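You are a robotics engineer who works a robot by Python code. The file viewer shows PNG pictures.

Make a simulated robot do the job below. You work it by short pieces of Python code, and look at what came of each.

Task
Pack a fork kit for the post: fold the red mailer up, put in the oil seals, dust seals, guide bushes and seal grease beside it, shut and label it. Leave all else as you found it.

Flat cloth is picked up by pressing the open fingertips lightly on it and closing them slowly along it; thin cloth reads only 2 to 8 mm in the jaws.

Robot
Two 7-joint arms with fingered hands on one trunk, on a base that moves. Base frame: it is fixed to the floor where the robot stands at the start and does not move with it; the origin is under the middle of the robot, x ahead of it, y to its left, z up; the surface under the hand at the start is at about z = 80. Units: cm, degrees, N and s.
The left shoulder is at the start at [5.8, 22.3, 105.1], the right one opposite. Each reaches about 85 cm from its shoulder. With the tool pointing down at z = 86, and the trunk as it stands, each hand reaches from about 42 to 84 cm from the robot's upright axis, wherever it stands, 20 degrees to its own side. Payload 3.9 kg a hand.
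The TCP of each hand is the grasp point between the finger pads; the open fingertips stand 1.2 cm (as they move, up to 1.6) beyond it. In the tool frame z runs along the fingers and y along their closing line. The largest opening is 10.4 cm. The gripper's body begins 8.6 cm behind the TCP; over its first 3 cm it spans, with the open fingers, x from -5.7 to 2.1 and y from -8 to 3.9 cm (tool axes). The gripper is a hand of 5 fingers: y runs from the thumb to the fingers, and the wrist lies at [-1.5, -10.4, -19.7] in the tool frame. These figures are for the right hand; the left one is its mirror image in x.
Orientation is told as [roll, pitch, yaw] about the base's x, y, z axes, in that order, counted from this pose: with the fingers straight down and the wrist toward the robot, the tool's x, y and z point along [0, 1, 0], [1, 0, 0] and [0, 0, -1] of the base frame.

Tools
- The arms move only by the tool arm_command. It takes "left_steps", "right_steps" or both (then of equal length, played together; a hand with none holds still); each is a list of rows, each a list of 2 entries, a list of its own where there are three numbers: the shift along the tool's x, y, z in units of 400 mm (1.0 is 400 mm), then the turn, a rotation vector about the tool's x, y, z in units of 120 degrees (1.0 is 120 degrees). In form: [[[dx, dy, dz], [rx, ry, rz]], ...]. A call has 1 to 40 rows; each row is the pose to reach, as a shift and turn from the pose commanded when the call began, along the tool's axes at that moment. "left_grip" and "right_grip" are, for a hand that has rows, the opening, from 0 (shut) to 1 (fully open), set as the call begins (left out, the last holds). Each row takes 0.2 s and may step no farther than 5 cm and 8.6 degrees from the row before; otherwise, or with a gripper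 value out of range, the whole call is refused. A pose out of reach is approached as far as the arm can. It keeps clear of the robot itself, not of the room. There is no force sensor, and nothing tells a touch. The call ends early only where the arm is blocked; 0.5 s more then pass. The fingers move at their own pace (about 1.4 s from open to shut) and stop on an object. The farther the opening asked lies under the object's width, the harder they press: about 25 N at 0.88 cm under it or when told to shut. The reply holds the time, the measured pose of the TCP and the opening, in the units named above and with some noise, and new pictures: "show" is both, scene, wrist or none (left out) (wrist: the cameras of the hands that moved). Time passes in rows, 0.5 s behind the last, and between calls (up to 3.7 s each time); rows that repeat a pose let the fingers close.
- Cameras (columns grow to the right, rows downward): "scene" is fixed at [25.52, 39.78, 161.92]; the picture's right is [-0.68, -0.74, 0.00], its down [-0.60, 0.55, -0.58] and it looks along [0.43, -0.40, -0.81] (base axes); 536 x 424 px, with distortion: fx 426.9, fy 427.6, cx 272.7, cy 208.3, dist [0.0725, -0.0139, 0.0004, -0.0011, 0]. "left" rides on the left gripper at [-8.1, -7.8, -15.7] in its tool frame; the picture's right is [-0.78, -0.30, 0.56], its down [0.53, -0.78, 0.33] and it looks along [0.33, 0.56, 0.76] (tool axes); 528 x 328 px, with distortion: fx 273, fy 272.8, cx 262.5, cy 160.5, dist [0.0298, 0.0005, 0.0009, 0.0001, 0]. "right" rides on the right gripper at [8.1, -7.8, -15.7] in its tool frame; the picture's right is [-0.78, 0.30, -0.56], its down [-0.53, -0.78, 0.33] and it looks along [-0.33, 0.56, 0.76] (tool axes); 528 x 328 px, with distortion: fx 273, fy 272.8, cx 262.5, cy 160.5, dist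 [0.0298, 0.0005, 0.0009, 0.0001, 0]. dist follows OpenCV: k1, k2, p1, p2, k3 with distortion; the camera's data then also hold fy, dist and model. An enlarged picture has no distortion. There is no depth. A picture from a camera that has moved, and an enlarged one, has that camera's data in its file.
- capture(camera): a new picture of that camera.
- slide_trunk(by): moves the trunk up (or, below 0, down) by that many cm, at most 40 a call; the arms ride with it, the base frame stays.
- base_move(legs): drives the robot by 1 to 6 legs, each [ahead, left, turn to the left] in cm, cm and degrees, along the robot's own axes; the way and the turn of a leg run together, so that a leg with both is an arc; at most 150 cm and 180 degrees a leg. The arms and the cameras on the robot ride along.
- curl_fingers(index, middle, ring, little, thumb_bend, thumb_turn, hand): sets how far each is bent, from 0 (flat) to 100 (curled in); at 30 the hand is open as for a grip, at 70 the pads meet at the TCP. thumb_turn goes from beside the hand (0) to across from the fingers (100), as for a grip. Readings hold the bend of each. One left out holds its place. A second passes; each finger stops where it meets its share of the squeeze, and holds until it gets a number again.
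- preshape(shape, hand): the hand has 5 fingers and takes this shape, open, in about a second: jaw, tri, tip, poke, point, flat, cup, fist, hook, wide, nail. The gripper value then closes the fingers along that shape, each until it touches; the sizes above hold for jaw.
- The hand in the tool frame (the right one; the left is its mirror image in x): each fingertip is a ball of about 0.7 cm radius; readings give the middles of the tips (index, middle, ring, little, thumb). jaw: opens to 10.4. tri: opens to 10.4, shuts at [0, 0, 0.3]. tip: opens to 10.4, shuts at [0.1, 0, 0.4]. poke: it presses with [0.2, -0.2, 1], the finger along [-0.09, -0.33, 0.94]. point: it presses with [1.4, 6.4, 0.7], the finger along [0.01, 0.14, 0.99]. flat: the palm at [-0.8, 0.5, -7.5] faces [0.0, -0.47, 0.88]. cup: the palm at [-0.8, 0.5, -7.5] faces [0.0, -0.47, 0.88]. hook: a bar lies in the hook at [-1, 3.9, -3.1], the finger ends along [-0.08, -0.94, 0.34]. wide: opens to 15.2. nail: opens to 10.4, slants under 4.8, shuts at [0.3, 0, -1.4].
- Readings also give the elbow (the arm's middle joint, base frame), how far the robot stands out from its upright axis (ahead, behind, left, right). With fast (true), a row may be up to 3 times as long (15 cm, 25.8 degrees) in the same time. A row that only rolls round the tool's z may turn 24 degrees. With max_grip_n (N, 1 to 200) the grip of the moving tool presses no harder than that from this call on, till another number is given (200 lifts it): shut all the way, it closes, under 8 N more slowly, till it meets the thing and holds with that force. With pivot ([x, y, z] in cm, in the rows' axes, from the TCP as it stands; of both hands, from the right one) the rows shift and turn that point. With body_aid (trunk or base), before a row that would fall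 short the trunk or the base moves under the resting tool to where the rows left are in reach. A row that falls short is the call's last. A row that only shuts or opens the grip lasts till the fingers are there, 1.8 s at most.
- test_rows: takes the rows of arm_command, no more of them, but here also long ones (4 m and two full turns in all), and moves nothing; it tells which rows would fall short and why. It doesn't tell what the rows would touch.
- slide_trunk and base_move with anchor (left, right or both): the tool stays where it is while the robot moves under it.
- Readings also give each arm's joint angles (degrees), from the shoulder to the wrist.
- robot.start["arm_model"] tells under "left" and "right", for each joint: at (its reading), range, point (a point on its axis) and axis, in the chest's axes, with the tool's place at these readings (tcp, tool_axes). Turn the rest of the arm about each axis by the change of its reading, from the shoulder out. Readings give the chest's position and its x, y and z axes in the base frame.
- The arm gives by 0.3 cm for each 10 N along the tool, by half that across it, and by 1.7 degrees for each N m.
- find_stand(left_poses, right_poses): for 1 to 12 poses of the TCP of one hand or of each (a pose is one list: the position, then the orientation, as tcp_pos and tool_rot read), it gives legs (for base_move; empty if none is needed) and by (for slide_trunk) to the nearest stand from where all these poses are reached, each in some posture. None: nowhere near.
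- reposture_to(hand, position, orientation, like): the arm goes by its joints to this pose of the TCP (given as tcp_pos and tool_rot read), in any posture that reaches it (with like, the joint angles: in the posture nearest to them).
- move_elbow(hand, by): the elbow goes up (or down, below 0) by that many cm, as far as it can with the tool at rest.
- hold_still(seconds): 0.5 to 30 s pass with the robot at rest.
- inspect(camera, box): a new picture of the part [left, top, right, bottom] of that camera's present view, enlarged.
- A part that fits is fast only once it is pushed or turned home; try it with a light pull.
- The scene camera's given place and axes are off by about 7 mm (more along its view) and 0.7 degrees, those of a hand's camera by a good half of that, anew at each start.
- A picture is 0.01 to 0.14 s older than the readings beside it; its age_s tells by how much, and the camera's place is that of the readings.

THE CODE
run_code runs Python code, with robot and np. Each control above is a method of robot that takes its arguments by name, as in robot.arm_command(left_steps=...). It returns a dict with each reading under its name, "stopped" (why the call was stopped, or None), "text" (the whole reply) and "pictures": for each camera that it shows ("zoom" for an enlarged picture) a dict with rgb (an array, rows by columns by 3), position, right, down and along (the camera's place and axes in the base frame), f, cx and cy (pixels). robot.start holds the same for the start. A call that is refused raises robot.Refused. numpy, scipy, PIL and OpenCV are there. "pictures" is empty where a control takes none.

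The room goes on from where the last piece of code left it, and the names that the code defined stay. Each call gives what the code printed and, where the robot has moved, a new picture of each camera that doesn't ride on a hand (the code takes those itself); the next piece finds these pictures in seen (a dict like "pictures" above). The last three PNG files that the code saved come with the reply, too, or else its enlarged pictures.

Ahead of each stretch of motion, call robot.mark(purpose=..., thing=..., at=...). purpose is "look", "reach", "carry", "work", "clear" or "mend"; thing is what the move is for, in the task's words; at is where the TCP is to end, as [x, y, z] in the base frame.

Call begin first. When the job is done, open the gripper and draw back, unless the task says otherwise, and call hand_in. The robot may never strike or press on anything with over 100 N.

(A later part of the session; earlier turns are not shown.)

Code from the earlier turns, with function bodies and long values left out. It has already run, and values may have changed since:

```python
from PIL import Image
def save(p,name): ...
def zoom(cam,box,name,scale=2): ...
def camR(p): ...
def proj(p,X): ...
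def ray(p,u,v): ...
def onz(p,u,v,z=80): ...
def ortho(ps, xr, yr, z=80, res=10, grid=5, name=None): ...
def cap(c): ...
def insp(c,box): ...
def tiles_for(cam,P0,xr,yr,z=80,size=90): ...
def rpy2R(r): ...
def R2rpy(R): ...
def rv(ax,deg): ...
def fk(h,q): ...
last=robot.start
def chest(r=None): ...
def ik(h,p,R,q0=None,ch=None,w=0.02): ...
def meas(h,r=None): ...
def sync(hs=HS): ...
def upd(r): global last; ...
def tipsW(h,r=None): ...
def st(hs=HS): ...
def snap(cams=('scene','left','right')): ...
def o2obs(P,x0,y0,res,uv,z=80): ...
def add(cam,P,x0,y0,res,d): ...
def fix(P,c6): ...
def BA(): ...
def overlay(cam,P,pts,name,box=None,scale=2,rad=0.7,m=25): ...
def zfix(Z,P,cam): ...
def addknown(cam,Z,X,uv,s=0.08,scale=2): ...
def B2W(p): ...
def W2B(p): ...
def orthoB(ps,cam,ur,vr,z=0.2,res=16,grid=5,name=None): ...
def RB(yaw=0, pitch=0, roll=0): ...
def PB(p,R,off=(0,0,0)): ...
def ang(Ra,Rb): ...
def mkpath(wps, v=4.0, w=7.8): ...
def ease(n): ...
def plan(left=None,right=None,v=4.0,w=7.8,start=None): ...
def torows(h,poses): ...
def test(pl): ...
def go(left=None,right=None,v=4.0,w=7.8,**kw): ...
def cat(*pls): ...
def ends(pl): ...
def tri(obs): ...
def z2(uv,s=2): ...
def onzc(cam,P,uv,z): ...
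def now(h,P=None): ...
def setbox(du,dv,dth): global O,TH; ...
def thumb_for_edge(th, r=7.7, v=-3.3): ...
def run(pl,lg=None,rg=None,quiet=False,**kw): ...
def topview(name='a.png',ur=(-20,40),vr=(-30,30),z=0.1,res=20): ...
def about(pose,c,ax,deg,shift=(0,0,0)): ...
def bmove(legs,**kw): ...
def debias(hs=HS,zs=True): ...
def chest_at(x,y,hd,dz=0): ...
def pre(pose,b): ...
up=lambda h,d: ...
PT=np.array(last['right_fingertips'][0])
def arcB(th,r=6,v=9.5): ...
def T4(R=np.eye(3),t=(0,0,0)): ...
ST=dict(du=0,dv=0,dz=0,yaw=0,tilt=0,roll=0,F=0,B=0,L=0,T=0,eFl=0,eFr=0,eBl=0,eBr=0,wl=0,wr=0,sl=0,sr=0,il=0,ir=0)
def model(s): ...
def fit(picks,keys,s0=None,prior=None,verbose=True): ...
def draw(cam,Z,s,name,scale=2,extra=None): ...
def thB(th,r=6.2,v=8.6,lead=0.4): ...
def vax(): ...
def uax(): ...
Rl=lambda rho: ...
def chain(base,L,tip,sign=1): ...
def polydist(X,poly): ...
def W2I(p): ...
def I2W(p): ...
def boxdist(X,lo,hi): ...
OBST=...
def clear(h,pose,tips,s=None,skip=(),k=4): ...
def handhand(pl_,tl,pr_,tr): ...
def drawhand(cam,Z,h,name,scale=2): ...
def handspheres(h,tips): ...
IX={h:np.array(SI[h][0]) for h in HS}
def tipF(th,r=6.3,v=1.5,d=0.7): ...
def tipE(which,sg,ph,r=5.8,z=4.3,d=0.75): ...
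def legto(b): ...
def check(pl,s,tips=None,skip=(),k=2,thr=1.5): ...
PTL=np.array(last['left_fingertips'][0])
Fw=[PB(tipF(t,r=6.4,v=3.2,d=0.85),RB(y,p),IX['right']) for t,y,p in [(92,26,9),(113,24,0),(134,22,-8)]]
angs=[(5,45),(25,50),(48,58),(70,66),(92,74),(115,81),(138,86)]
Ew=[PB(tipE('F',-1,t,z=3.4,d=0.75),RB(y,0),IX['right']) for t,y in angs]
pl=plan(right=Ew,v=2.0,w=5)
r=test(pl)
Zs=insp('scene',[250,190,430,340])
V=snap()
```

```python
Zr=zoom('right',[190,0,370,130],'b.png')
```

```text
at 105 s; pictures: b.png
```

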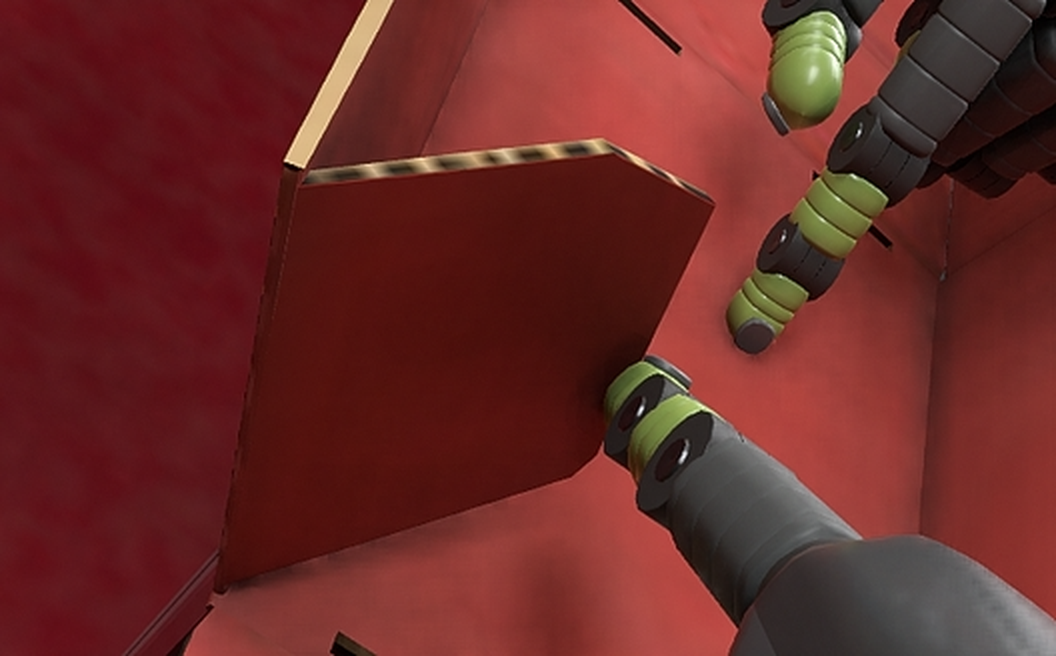

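```python
picks=[('scene',Zs,{('F',3):(773,657),('eFr',4):(548,606),('slotBr',0):(464,480)}),('right',Zr,{('F',3):(294,166),('eFr',4):(606,146),('eFr',3):(713,203),('eFr',2):(599,455),('eFr',1):(572,476),('eFr',0):(228,585)})]
S_=fit(picks,['du','dv','F','eFr'],s0=dict(ST,B=86,F=78,eFr=125),prior={'du':1,'dv':1})
draw('right',Zr,S_,'a.png'); print(W2B(model(S_)['eFr']))
```

```text
{'du': 0.09, 'dv': 0.22, 'F': 76.62, 'eFr': 138.02} rms 0.749 max 2.52
[[ -7.67 -11.53   0.46]
 [ -3.18  -6.4    1.53]
 [ -3.03  -6.14   1.92]
 [ -4.25  -6.14   7.03]
 [ -6.13  -7.96   7.87]
 [ -9.32 -11.53   7.42]]
at 105 s; pictures: a.png
```

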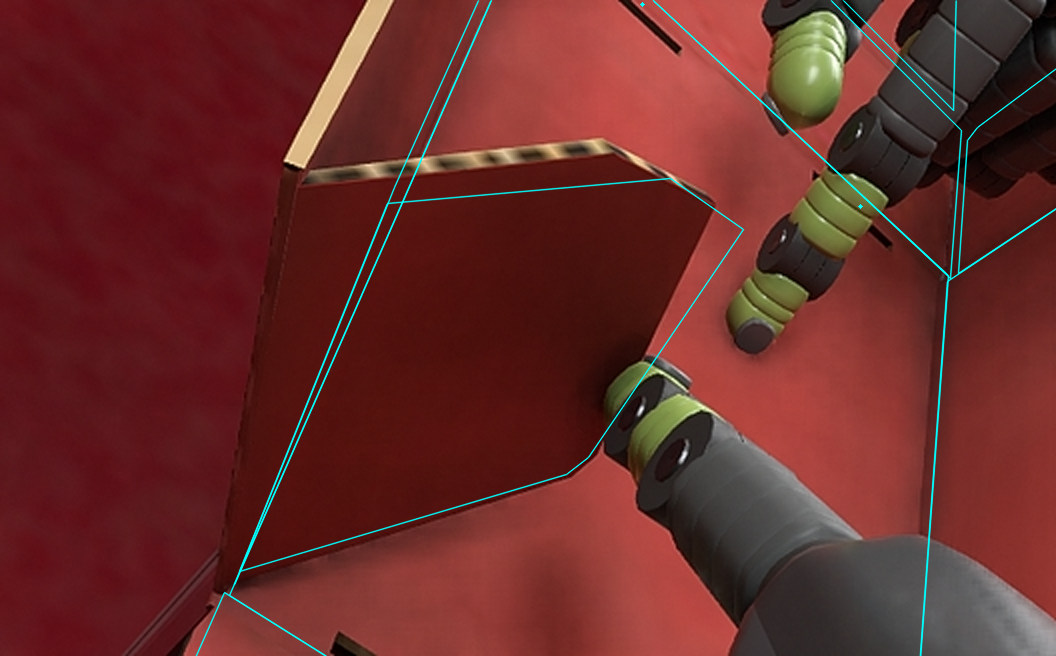

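```python
Zs=insp('scene',[250,190,430,340]); Zr=insp('right',[190,0,370,130])
picks=[('right',Zr,{('F',3):(294,166),('eFr',4):(606,146),('eFr',3):(713,203),('eFr',2):(599,455),('eFr',1):(572,476),('eFr',0):(228,585)})]
S_=fit(picks,['du','dv','F','eFr'],s0=dict(ST,B=86,F=70,eFr=125),prior={'du':1,'dv':1})
draw('right',Zr,S_,'a.png'); draw('scene',Zs,S_,'b.png'); print(W2B(model(S_)['eFr']))
```

```text
{'du': -0.01, 'dv': -0.17, 'F': 69.36, 'eFr': 135.91} rms 0.075 max 0.17
[[ -7.81 -11.92   0.45]
 [ -3.32  -6.97   2.14]
 [ -3.21  -6.71   2.55]
 [ -5.06  -6.71   7.47]
 [ -7.1   -8.47   8.04]
 [-10.33 -11.92   7.14]]
at 105 s; pictures: a.png, b.png
```

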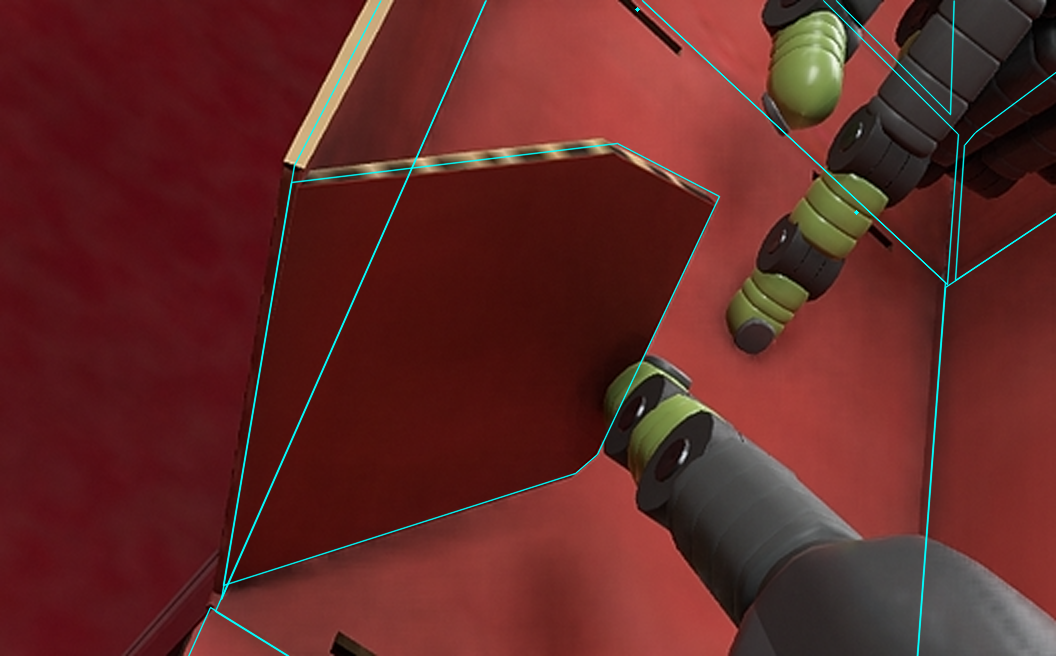

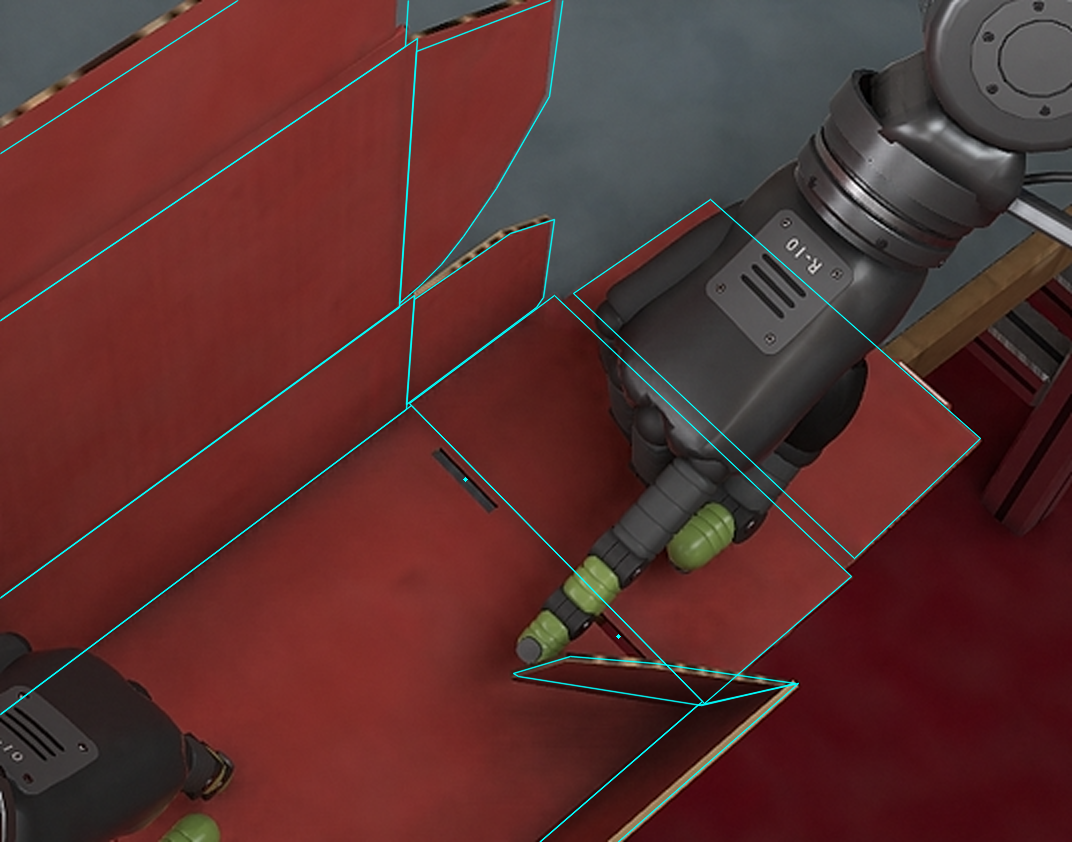

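```python
Ew=[PB([-1.6,-10.5,3.4],RB(84,0),IX['right']),PB([-0.8,-14.5,3.4],RB(80,0),IX['right']),PB([4.5,-20.8,3.2],RB(76,0),IX['right']),PB([9.3,-20.6,3.0],RB(76,0),IX['right']),PB([9.9,-17.8,2.8],RB(77,0),IX['right'])]
pl=plan(right=Ew,v=2.8,w=5); check(pl,dict(ST,B=86,F=86,eFr=92),thr=1.0); r=test(pl)
robot.mark(purpose='reach',thing='red mailer',at=Ew[-1][0].tolist())
if 'every row' in r['text']: run(pl)
```

```text
0 [('r', {'eFr:index2': -0.8})]
1 [('r', {'eFr:index3': -0.6})]
every row is in reach
right fingertips at the last pose, as now bent (base frame): [[53.1, -3.0, 83.6], [52.7, -14.3, 86.2], [54.0, -15.0, 86.7], [55.2, -15.3, 87.1], [51.1, -9.9, 83.1]]
right [ 51.83 -13.35  80.48] [ 0.1 -0.2 73.8] err [-0.12 -0.03  0.11] open 5.02 q [ 93.  21. -79.  14. 118. -83. -87.]
at 107 s; pictures: scene
```

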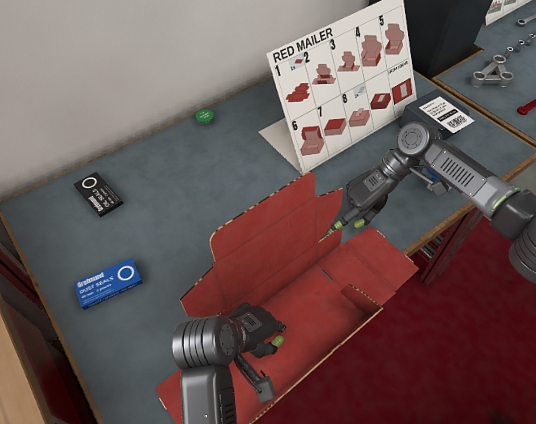

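```python
Zs=insp('scene',[250,190,430,340]); draw('scene',Zs,dict(ST,B=86,L=-2,F=86,eFr=90),'a.png'); V=snap(); Zr=zoom('right',[0,0,400,250],'c.png'); print(W2B(tipsW('right'))[0])
```

```text
[  9.8  -17.79   3.01]
at 107 s; pictures: a.png, c.png
```

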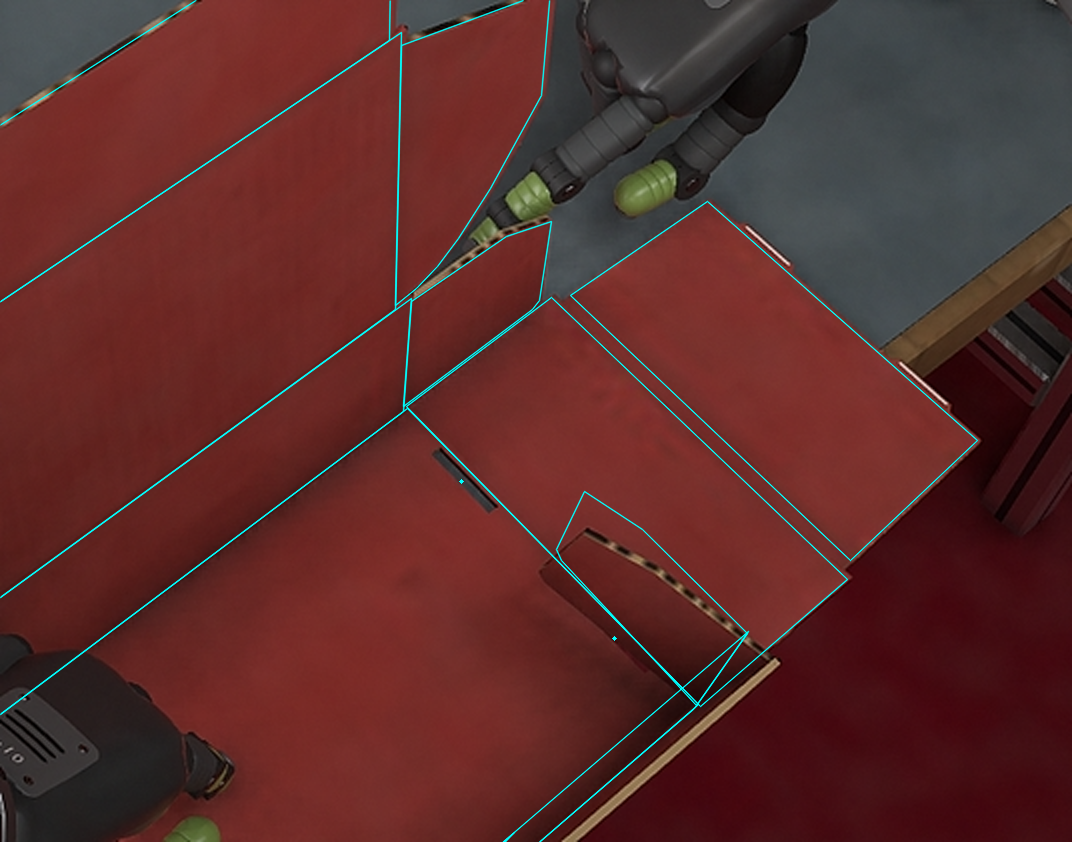

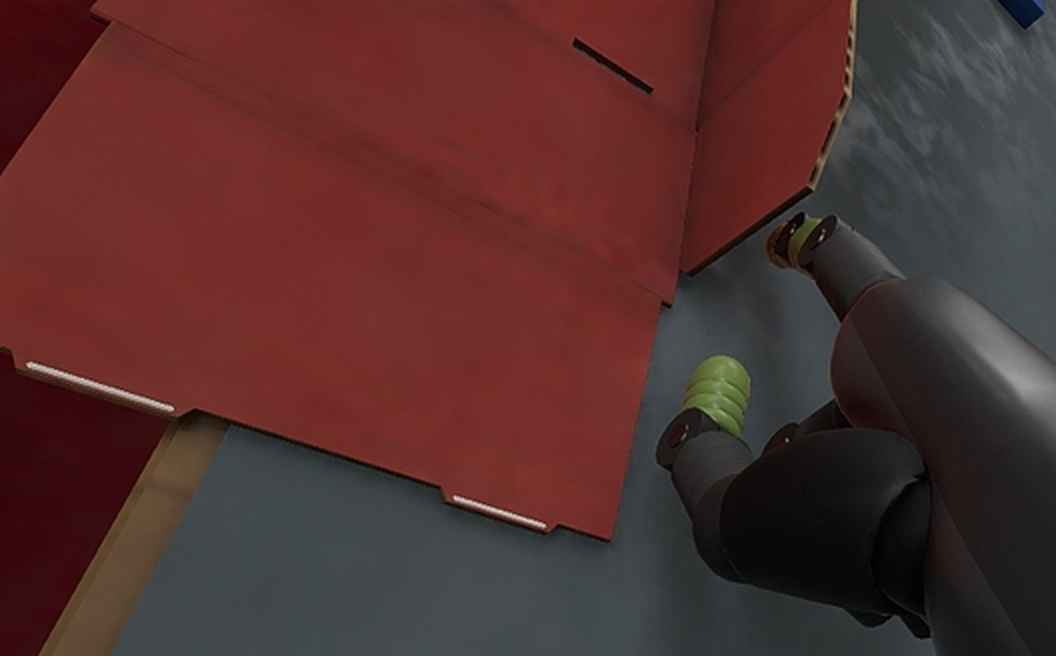

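```python
S_=fit([('scene',Zs,{('F',3):(776,662),('eFr',4):(657,572),('eFr',3):(587,529),('eFr',2):(540,572)})],['F','eFr'],s0=dict(ST,B=86,L=-2,F=78,eFr=98))
angs=[(5,78),(25,80),(48,81),(70,80),(92,78),(115,74),(133,70)]
def tB(t,sg): 
    p=tipE('B',sg,t,r=5.7,z=1.8,d=0.8); p[0]+=0.15; return p
Ew=[PB(tB(t,-1),RB(y,-6),IX['right']) for t,y in angs]
for (t,y),pz in zip(angs,Ew): print(t,clear('right',pz,last['right_fingertips'],dict(S_,eBr=t),skip={('eBr','index3')},k=3))
robot.mark(purpose='work',thing='red mailer',at=Ew[-1][0].tolist())
pl=plan(right=Ew,v=1.7,w=5); r=test(pl)
```

```text
{'F': 75.97, 'eFr': 102.16} rms 0.056 max 0.11
5 {'eBr:index2': -0.1, 'sr:index3': 1.0, 'table:index3': 1.1}
25 {'eBr:index2': 0.3, 'sr:index3': 0.9, 'table:index3': 1.1}
48 {'eBr:index2': 0.6, 'sr:index3': 0.9, 'table:index3': 1.1}
70 {'eBr:index2': 0.8, 'sr:index3': 0.9, 'table:index3': 1.1}
92 {'eBr:index2': 0.9, 'sr:index3': 0.9, 'base:index3': 1.0}
115 {'base:index3': 0.9, 'eBr:index2': 0.9, 'table:index3': 1.1}
133 {'eBr:index2': 0.8, 'base:index3': 0.9, 'table:index3': 1.1}
every row is in reach
right fingertips at the last pose, as now bent (base frame): [[47.3, 5.9, 81.9], [45.4, -4.0, 86.2], [46.6, -4.8, 86.8], [47.8, -5.3, 87.2], [44.2, 0.3, 82.7]]
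at 107 s; pictures: scene
```

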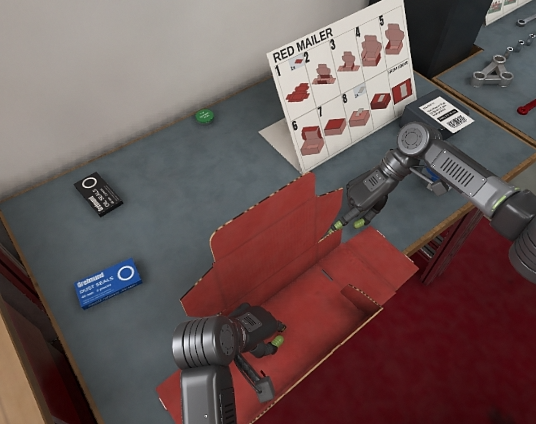

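```python
Ew[-1]=PB(tB(130,-1),RB(71,-6),IX['right'])
pa=plan(right=Ew,v=1.7,w=5); pa['right']+=[pa['right'][-1]]*2
pb=plan(right=[PB([2.2,-11,2.0],RB(72,-5),IX['right']),PB([1.5,-16,3],RB(68,0),IX['right'])],v=2.2,w=5,start=ends(pa))
run(cat(pa,pb))
```

```text
right [ 42.07 -10.76  80.83] [ 0.2  0.1 64.6] err [-0.13 -0.09  0.26] open 5.05 q [ 90.  52. -85.  79. 112. -60. -48.]
at 111 s; pictures: scene
```

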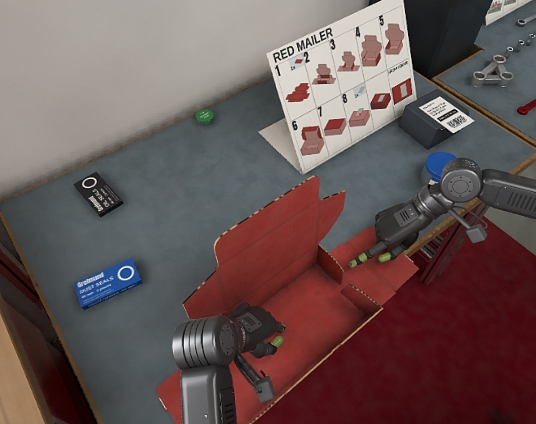

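```python
Zs=insp('scene',[250,160,430,340]); draw('scene',Zs,dict(S_,eBr=92),'a.png'); V=snap(); Zr=zoom('right',[100,0,500,250],'c.png')
```

```text
at 111 s; pictures: a.png, c.png
```

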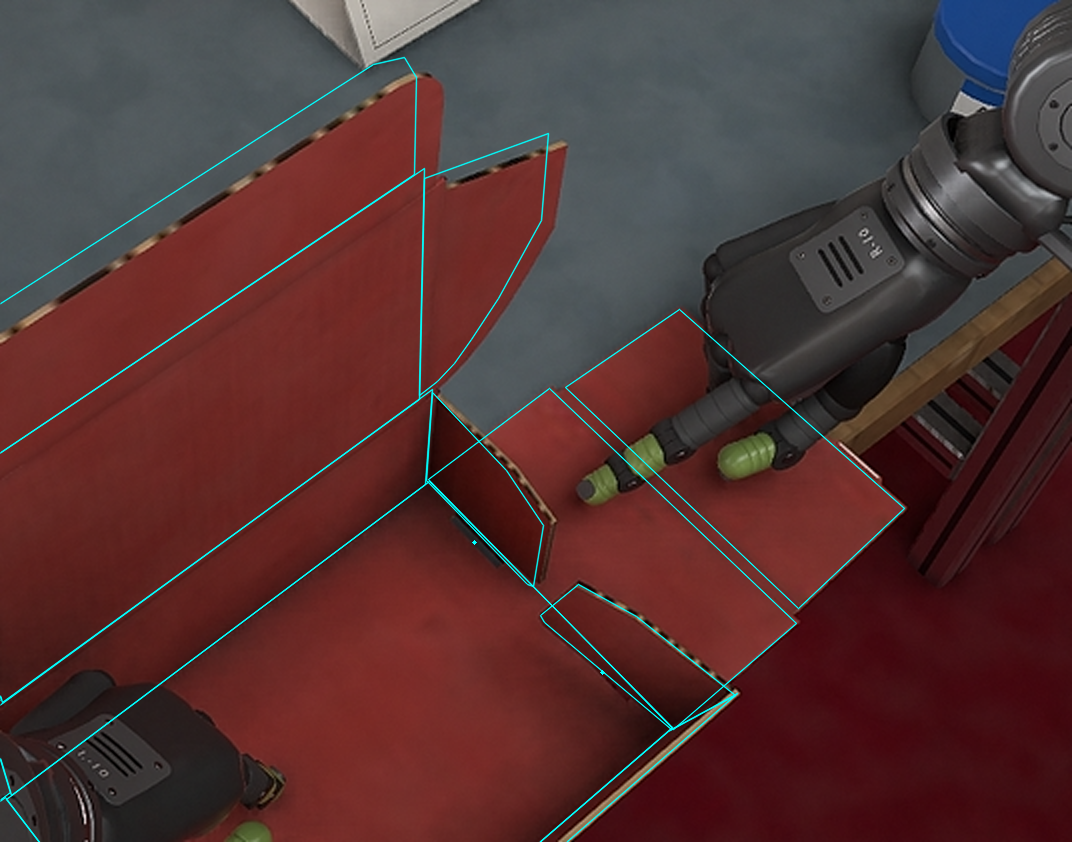

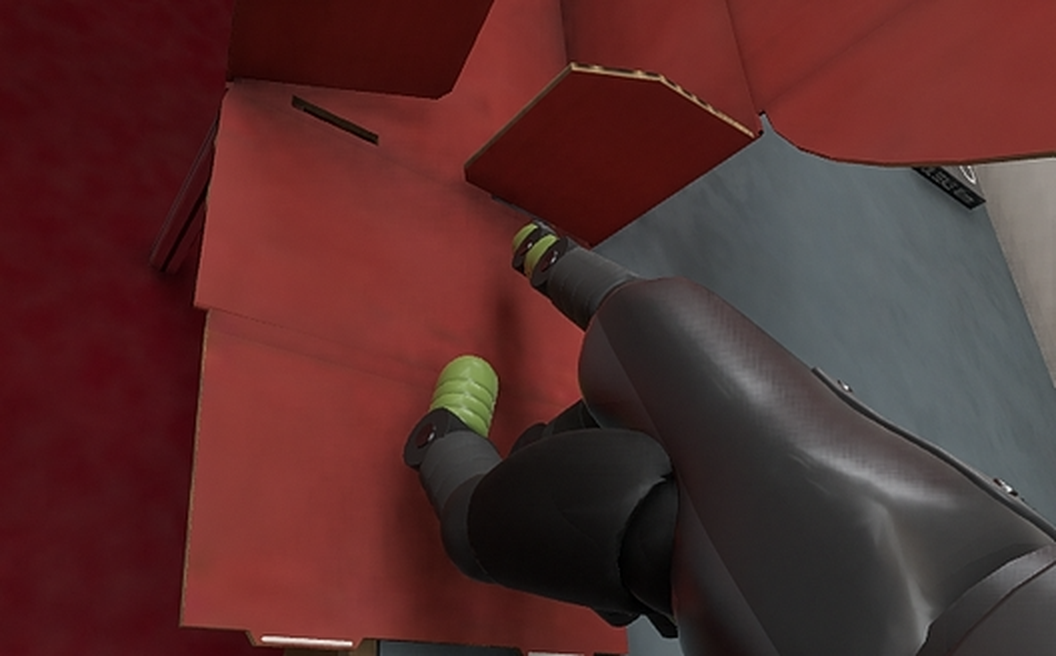

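```python
S_=fit([('scene',Zs,{('F',3):(737,692),('eFr',4):(640,617),('eFr',3):(579,584),('eBr',3):(554,520),('eBr',4):(512,467),('eBr',2):(543,575),('L',3):(446,177),('wr',6):(566,144),('B',3):(436,391)})],['F','eFr','B','L','eBr'],s0=dict(S_,eBr=90))
def tipS(sg,th,r=6.3,u=-5.7,d=0.75):
    t=np.radians(th); return [u,sg*(12+r*np.cos(t)+d*np.sin(t)),0.1+r*np.sin(t)-d*np.cos(t)]
Aw=[PB([-5,-17.5,4],RB(50,8),IX['right']),PB([-9.8,-18.2,2.5],RB(32,26),IX['right']),PB([-9.8,-18.3,-1.3],RB(25,35),IX['right']),PB([-5.9,-18.3,-1.5],RB(25,35),IX['right'])]
pa=plan(right=Aw,v=2.8,w=6.5); check(pa,S_,thr=1.0)
angs=[(5,25,34),(25,30,30),(47,37,22),(70,45,14),(90,50,8)]
Sw=[PB(tipS(-1,t),RB(y,p),IX['right']) for t,y,p in angs]
for (t,y,p),pz in zip(angs,Sw): print(t,clear('right',pz,last['right_fingertips'],dict(S_,sr=t),skip={('sr','index3')},k=3))
pb=plan(right=Sw,v=1.1,w=4,start=ends(pa)); test(cat(pa,pb)); print(W2B(I2W([-17.3,-18,0])))
```

```text
{'F': 75.63, 'eFr': 101.86, 'B': 86.7, 'L': 0.83, 'eBr': 87.21} rms 0.084 max 0.23
9 [('r', {'sr:index3': 0.7})]
10 [('r', {'sr:index2': 0.4, 'ir:index2': 0.9})]
5 {'sr:index2': -0.4, 'ir:index2': 0.2, 'table:index3': 2.1}
25 {'sr:index2': -0.1, 'ir:index2': 0.3, 'table:index3': 2.7}
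47 {'sr:index2': 0.2, 'ir:index2': 0.6, 'table:index3': 4.3}
70 {'sr:index2': 0.6, 'ir:index2': 0.9, 'eFr:index3': 3.0}
90 {'eFr:index3': 0.9, 'sr:index2': 0.9, 'ir:index2': 1.3}
every row is in reach
right fingertips at the last pose, as now bent (base frame): [[38.2, 2.2, 86.4], [32.5, -7.1, 88.3], [33.3, -8.3, 88.8], [34.2, -9.3, 89.2], [33.4, -2.1, 85.8]]
[ -2.82 -18.04   0.  ]
at 111 s; pictures: scene
```

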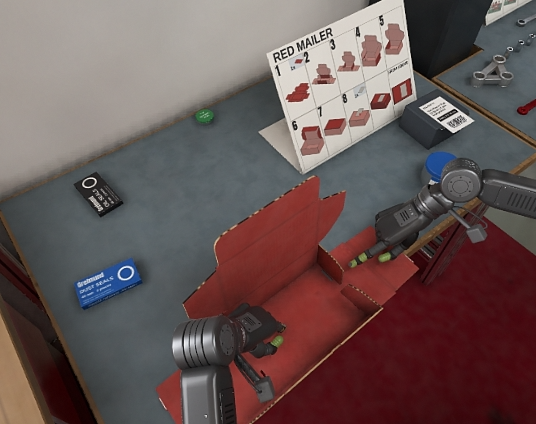

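```python
robot.mark(purpose='reach',thing='red mailer',at=Aw[-1][0].tolist())
run(pa,quiet=True)
robot.mark(purpose='work',thing='red mailer',at=Sw[-1][0].tolist())
run(pb); st(['left']); print(W2B(tipsW('right'))[0],W2B(tipsW('left'))[0])
```

```text
right [32.84 -5.61 82.57] [ 0.2 -8.1 46.1] err [ 0.03 -0.29 -0.09] open 5.17 q [ 100.   69. -100.  117.   86.  -36.    0.]
left [45.71 24.33 81.27] [  0.8   5.3 -84. ] err [-0.32 -0.58  1.07] open 3.31 q [ 75.  21. -49.  67.  79. -85. -47.]
[ -5.34 -13.21   6.36] [0.88 3.26 0.63]
at 116 s; pictures: scene
```

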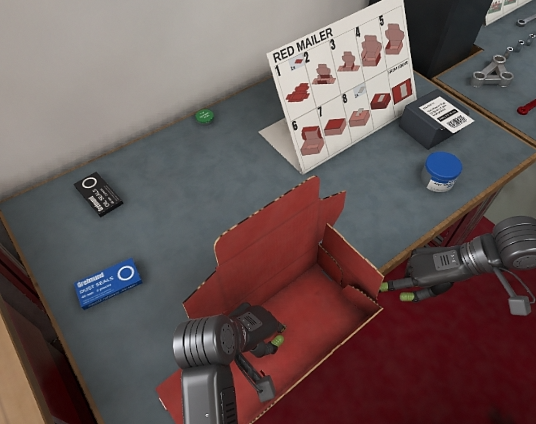

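```python
Zs=insp('scene',[250,160,430,340]); draw('scene',Zs,dict(S_,sr=90),'a.png'); V=snap(); Zr=zoom('right',[100,0,500,250],'c.png')
```

```text
at 116 s; pictures: a.png, c.png
```

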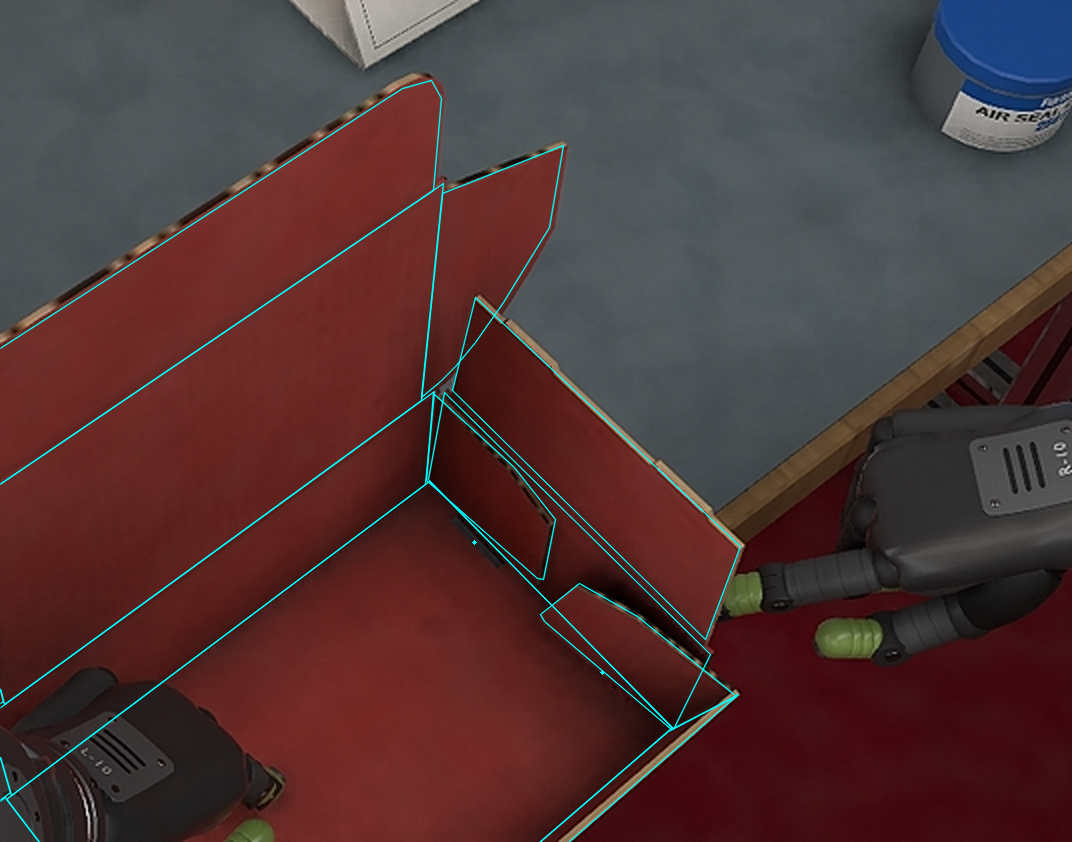

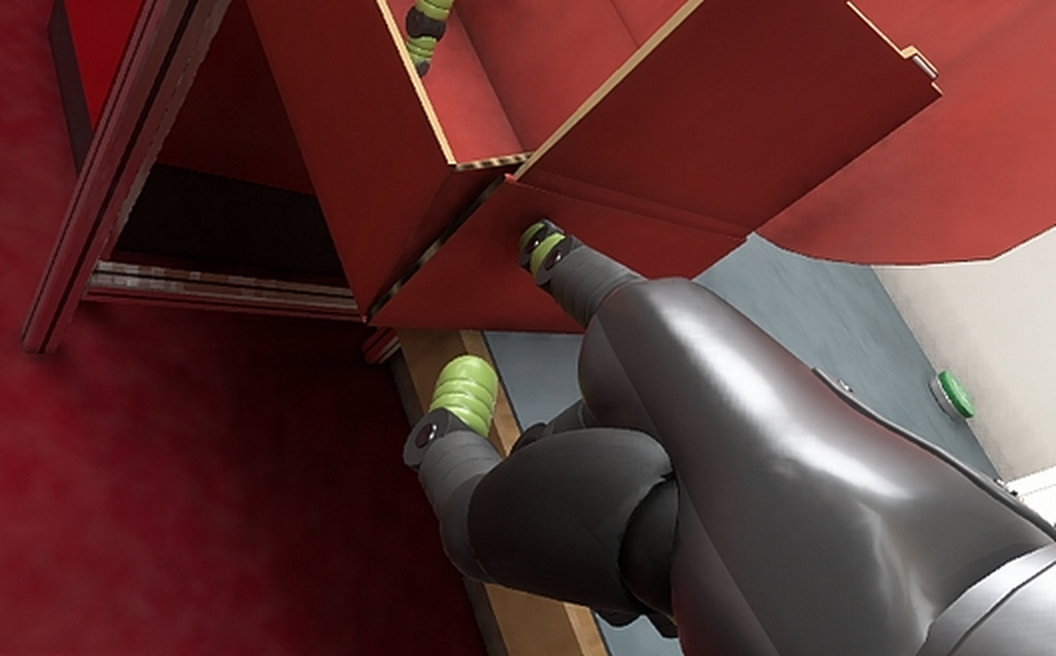

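```python
JM={'right':np.array([-1.1,5.9,0.4]),'left':np.array([1.1,5.9,0.4])}
Xw=[PB([-5.7,-17.5,5.2],RB(55,12),IX['right']),PB([-2,-26.5,9.5],RB(72,27),JM['right'])]
pl=plan(right=Xw,v=2.6,w=6.5); check(pl,dict(S_,sr=55),thr=0.5); r=test(pl)
robot.mark(purpose='reach',thing='red mailer',at=Xw[-1][0].tolist())
if 'every row' in r['text']:
    run(pl); upd(robot.preshape(shape='jaw',hand='right')); print(last['right_fingertips'])
Zs=insp('scene',[250,160,460,340]); draw('scene',Zs,dict(S_,sr=55),'a.png'); V=snap(); Zr=zoom('right',[100,0,500,250],'c.png')
```

```text
0 [('r', {'ir:index1': -0.7, 'sr:index2': -0.2})]
1 [('r', {'sr:index3': -0.2, 'ir:index2': 0.3})]
every row is in reach
right fingertips at the last pose, as now bent (base frame): [[39.8, -9.1, 93.8], [37.8, -19.8, 92.0], [38.9, -20.8, 92.3], [40.0, -21.4, 92.7], [36.9, -14.3, 91.0]]
right [ 37.93 -16.52  87.1 ] [  0.  -27.   68.6] err [-0.09 -0.11 -0.08] open 5.04 q [ 90.  69. -86.  79. 151. -61. -82.]
[[0.57, 5.92, 0.25], [-1.1, 5.55, 0.41], [-2.72, 5.4, 0.21], [-4.13, 4.75, -1.39], [0.04, -5.59, 0.25]]
at 120 s; pictures: scene, a.png, c.png
```

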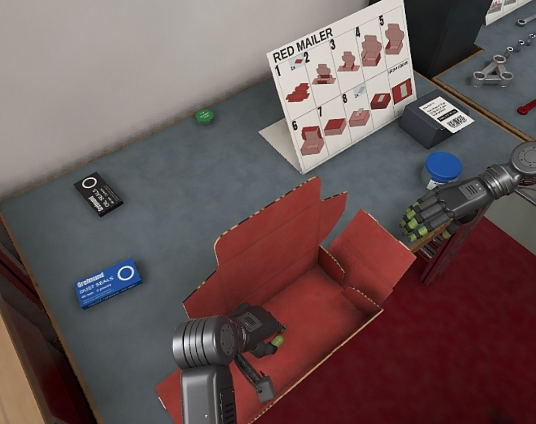

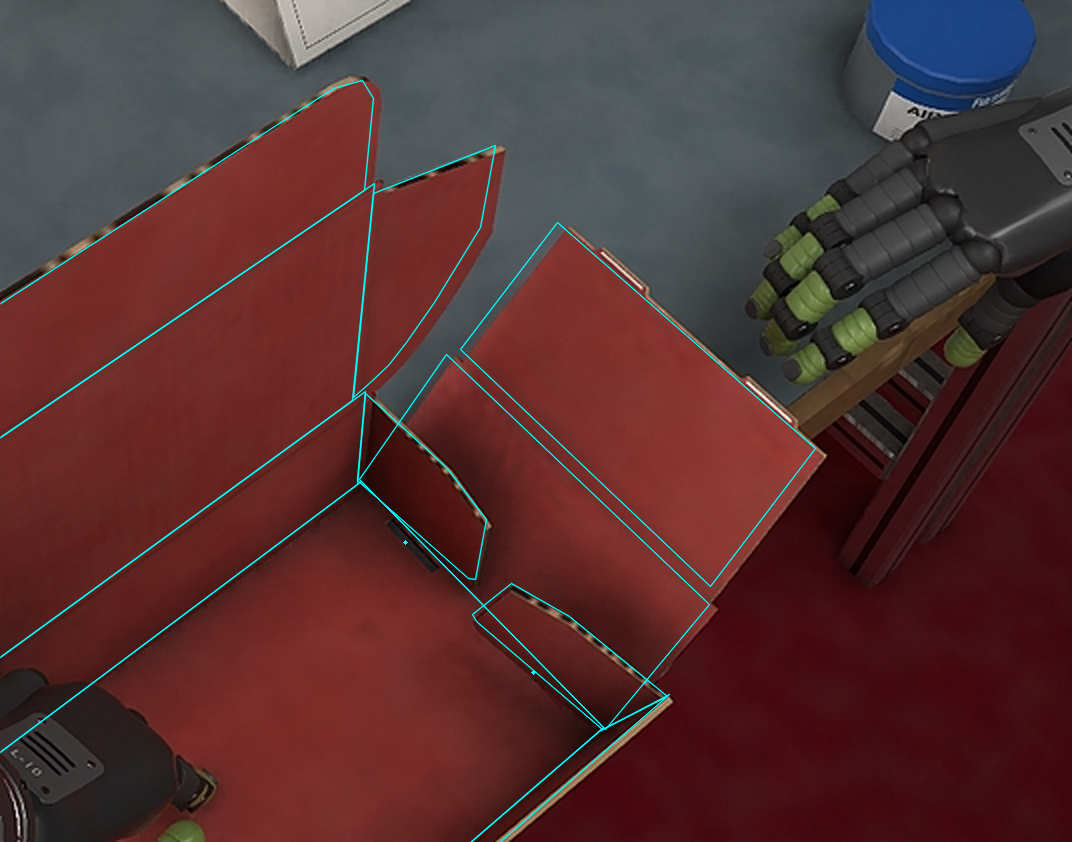

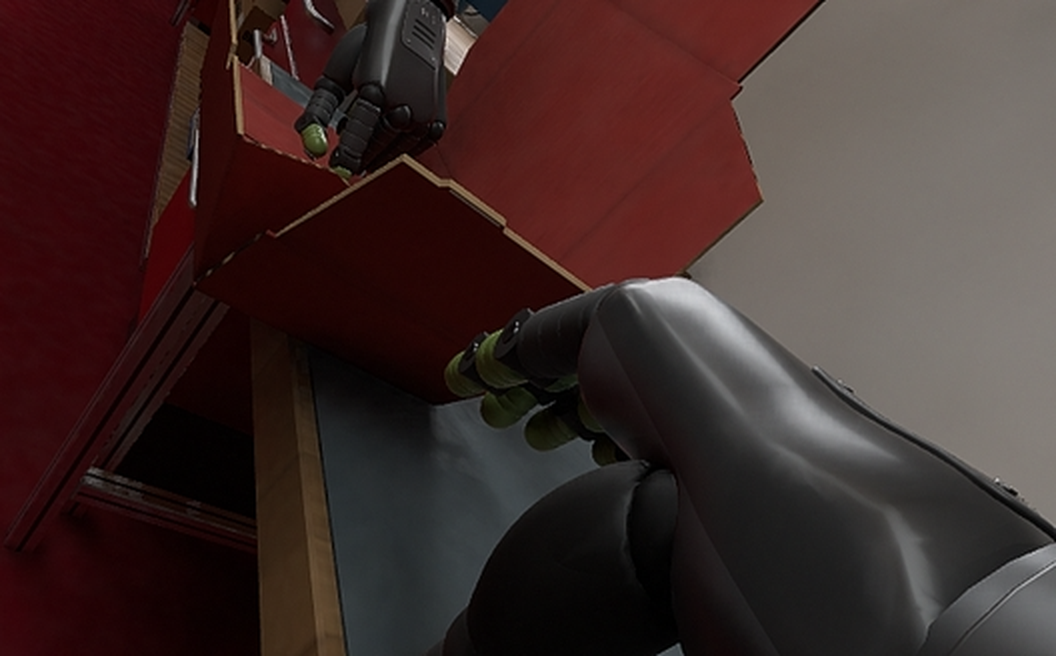

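```python
import inspect as _ins
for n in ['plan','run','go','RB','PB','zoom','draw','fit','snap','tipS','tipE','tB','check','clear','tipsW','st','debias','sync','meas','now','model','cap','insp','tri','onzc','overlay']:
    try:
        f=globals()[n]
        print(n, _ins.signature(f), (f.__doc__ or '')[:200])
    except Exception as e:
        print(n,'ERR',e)
print(S_)
st()
print(JM, IX, PT, PTL)
```

```text
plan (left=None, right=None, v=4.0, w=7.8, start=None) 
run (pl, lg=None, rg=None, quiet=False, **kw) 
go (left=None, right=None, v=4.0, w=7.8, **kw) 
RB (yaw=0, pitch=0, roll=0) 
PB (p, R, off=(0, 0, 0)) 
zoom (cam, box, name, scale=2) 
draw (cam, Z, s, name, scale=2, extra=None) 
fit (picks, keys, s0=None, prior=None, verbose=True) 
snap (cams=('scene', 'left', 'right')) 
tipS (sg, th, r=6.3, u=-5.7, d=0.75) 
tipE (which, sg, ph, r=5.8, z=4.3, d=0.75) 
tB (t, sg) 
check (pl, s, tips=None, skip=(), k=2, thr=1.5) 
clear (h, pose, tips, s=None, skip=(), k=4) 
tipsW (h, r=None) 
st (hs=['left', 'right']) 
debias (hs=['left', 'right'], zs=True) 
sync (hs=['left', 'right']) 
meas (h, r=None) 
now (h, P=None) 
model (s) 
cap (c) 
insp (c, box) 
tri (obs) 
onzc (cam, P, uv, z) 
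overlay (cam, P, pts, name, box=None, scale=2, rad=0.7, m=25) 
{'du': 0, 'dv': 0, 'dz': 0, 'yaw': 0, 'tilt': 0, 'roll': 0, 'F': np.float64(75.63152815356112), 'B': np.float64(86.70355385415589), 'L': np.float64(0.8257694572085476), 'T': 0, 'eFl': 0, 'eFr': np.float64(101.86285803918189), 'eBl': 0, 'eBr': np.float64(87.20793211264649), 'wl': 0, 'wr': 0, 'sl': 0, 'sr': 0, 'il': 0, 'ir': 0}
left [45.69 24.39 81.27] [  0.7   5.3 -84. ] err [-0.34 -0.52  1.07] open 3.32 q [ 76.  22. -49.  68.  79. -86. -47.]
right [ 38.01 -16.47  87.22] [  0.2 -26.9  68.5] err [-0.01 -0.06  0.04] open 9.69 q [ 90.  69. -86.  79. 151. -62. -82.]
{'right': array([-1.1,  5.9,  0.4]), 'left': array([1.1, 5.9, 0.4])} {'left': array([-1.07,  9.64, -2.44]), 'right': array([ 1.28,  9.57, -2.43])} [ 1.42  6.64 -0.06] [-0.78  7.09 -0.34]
at 120 s; pictures: none, as the robot has not moved
```

```python
P=snap()
print(type(P), P.keys() if hasattr(P,'keys') else None)
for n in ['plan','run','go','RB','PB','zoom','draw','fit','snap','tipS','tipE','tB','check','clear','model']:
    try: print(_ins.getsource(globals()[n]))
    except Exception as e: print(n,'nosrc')
```

```text
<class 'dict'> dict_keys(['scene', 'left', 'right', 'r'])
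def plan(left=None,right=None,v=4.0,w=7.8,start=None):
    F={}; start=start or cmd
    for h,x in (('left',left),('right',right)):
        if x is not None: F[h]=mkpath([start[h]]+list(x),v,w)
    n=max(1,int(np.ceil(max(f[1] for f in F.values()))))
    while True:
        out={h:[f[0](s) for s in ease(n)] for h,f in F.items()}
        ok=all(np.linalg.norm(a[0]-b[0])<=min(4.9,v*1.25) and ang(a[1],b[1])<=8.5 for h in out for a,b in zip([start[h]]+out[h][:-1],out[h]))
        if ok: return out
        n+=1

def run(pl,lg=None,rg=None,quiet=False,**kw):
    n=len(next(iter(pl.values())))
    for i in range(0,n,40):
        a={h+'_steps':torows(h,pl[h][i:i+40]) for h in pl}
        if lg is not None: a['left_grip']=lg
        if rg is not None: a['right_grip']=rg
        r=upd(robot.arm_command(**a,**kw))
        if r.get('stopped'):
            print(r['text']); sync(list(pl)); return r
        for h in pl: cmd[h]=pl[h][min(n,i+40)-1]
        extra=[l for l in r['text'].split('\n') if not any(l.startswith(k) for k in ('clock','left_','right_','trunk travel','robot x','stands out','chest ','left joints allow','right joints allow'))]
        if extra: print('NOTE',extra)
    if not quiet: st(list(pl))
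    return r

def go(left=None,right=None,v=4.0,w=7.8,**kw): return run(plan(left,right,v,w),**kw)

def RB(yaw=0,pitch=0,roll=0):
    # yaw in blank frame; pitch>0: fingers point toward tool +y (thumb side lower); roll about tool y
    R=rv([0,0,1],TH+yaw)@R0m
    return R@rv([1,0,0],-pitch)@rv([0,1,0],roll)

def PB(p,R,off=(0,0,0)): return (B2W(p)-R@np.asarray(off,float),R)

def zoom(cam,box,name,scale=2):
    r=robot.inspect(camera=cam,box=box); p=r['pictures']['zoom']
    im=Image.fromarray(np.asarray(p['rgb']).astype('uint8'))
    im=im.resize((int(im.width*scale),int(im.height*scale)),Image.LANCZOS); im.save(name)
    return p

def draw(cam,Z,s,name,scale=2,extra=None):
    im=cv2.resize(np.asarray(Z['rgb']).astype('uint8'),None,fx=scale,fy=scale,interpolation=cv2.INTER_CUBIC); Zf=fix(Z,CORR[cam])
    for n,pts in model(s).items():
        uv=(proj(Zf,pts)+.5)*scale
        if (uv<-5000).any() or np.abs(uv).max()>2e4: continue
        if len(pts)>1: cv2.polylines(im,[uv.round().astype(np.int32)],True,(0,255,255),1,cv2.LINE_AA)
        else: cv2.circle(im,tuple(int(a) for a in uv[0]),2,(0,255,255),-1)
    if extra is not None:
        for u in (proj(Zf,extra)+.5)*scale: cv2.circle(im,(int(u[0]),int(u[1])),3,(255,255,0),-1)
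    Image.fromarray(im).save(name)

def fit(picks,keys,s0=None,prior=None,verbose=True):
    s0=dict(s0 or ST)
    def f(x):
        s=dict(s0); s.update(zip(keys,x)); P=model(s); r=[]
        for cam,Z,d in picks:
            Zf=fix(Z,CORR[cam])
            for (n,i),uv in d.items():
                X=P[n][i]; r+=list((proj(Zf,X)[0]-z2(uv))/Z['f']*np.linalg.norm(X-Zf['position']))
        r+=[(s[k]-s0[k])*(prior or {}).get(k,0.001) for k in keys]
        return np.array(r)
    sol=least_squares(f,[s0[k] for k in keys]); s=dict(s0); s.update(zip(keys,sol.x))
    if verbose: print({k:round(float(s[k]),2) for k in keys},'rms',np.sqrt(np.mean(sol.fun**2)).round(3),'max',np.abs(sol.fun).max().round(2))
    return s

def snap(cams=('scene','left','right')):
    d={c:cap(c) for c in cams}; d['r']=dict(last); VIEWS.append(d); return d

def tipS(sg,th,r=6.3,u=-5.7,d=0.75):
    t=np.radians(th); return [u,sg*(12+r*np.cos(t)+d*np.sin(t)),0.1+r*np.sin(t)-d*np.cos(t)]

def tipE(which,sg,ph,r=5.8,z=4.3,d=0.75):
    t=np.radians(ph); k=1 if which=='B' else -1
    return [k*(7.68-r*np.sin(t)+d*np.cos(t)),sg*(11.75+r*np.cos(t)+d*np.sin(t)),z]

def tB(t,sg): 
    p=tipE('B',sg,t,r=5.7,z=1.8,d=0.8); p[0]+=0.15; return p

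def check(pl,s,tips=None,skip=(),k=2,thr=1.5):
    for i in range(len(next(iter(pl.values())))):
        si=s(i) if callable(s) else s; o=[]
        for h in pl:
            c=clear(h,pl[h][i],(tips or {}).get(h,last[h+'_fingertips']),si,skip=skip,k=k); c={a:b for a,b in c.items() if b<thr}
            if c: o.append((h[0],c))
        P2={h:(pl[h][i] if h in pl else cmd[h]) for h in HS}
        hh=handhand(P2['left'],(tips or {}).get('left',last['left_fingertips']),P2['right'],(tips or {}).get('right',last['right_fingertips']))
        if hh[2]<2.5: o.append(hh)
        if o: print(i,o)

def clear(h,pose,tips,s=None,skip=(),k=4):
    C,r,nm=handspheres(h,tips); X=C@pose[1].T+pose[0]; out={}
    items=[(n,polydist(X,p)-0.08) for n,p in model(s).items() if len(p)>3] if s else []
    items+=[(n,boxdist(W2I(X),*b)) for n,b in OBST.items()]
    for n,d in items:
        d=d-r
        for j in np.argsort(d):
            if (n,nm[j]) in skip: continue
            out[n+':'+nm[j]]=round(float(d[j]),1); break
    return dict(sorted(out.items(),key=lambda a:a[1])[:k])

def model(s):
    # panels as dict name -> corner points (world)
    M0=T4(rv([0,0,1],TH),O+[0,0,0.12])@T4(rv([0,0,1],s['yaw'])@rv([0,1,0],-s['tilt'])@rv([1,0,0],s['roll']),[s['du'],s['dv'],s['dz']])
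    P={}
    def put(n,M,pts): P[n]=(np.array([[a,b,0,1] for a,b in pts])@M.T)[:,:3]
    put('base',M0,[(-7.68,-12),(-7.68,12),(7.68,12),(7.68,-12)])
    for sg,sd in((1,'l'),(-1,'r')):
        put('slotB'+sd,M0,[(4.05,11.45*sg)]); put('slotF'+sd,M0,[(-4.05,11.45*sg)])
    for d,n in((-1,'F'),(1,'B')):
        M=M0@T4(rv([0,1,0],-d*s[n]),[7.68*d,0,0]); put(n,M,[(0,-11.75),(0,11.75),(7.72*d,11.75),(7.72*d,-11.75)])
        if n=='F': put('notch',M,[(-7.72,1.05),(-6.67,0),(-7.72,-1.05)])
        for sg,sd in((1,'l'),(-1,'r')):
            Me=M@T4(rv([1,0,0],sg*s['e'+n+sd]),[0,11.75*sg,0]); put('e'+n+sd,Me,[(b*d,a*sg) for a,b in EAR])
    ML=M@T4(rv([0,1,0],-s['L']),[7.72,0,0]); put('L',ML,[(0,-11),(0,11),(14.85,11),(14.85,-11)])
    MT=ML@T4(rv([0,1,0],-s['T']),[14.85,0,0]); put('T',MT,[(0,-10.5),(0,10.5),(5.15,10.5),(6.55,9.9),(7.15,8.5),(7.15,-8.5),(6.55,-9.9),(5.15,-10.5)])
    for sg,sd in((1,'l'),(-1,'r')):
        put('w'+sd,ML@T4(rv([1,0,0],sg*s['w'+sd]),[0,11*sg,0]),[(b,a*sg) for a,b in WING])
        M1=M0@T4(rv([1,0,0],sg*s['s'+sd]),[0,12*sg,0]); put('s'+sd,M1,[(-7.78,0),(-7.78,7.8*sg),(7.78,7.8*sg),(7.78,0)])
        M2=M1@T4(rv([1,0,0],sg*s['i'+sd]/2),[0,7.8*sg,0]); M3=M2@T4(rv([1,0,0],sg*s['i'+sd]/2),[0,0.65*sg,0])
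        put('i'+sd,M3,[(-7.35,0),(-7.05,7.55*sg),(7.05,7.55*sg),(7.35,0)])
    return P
at 120 s; pictures: none, as the robot has not moved
```

```python
Zs=zoom('scene',[150,150,420,400],'a.png')
Image.fromarray(np.asarray(P['right']['rgb']).astype('uint8')).resize((1056,656),Image.LANCZOS).save('b.png')
Image.fromarray(np.asarray(P['left']['rgb']).astype('uint8')).resize((1056,656),Image.LANCZOS).save('c.png')
print(OBST)
```

```text
{'table': ([-17.4, -75, -5], [47.5, 37, 0]), 'cabinet': ([-19, 41.5, -60], [52, 120, 9.3]), 'wall': ([52, -200, -10], [60, 200, 100]), 'tub': ([-12, -53, 0], [-2, -43, 8.5]), 'dispenser': ([-2, -69, 0], [13, -53, 8.5]), 'dust': ([10.9, 20, 0], [19, 32.6, 2.5])}
at 120 s; pictures: a.png, b.png, c.png
```

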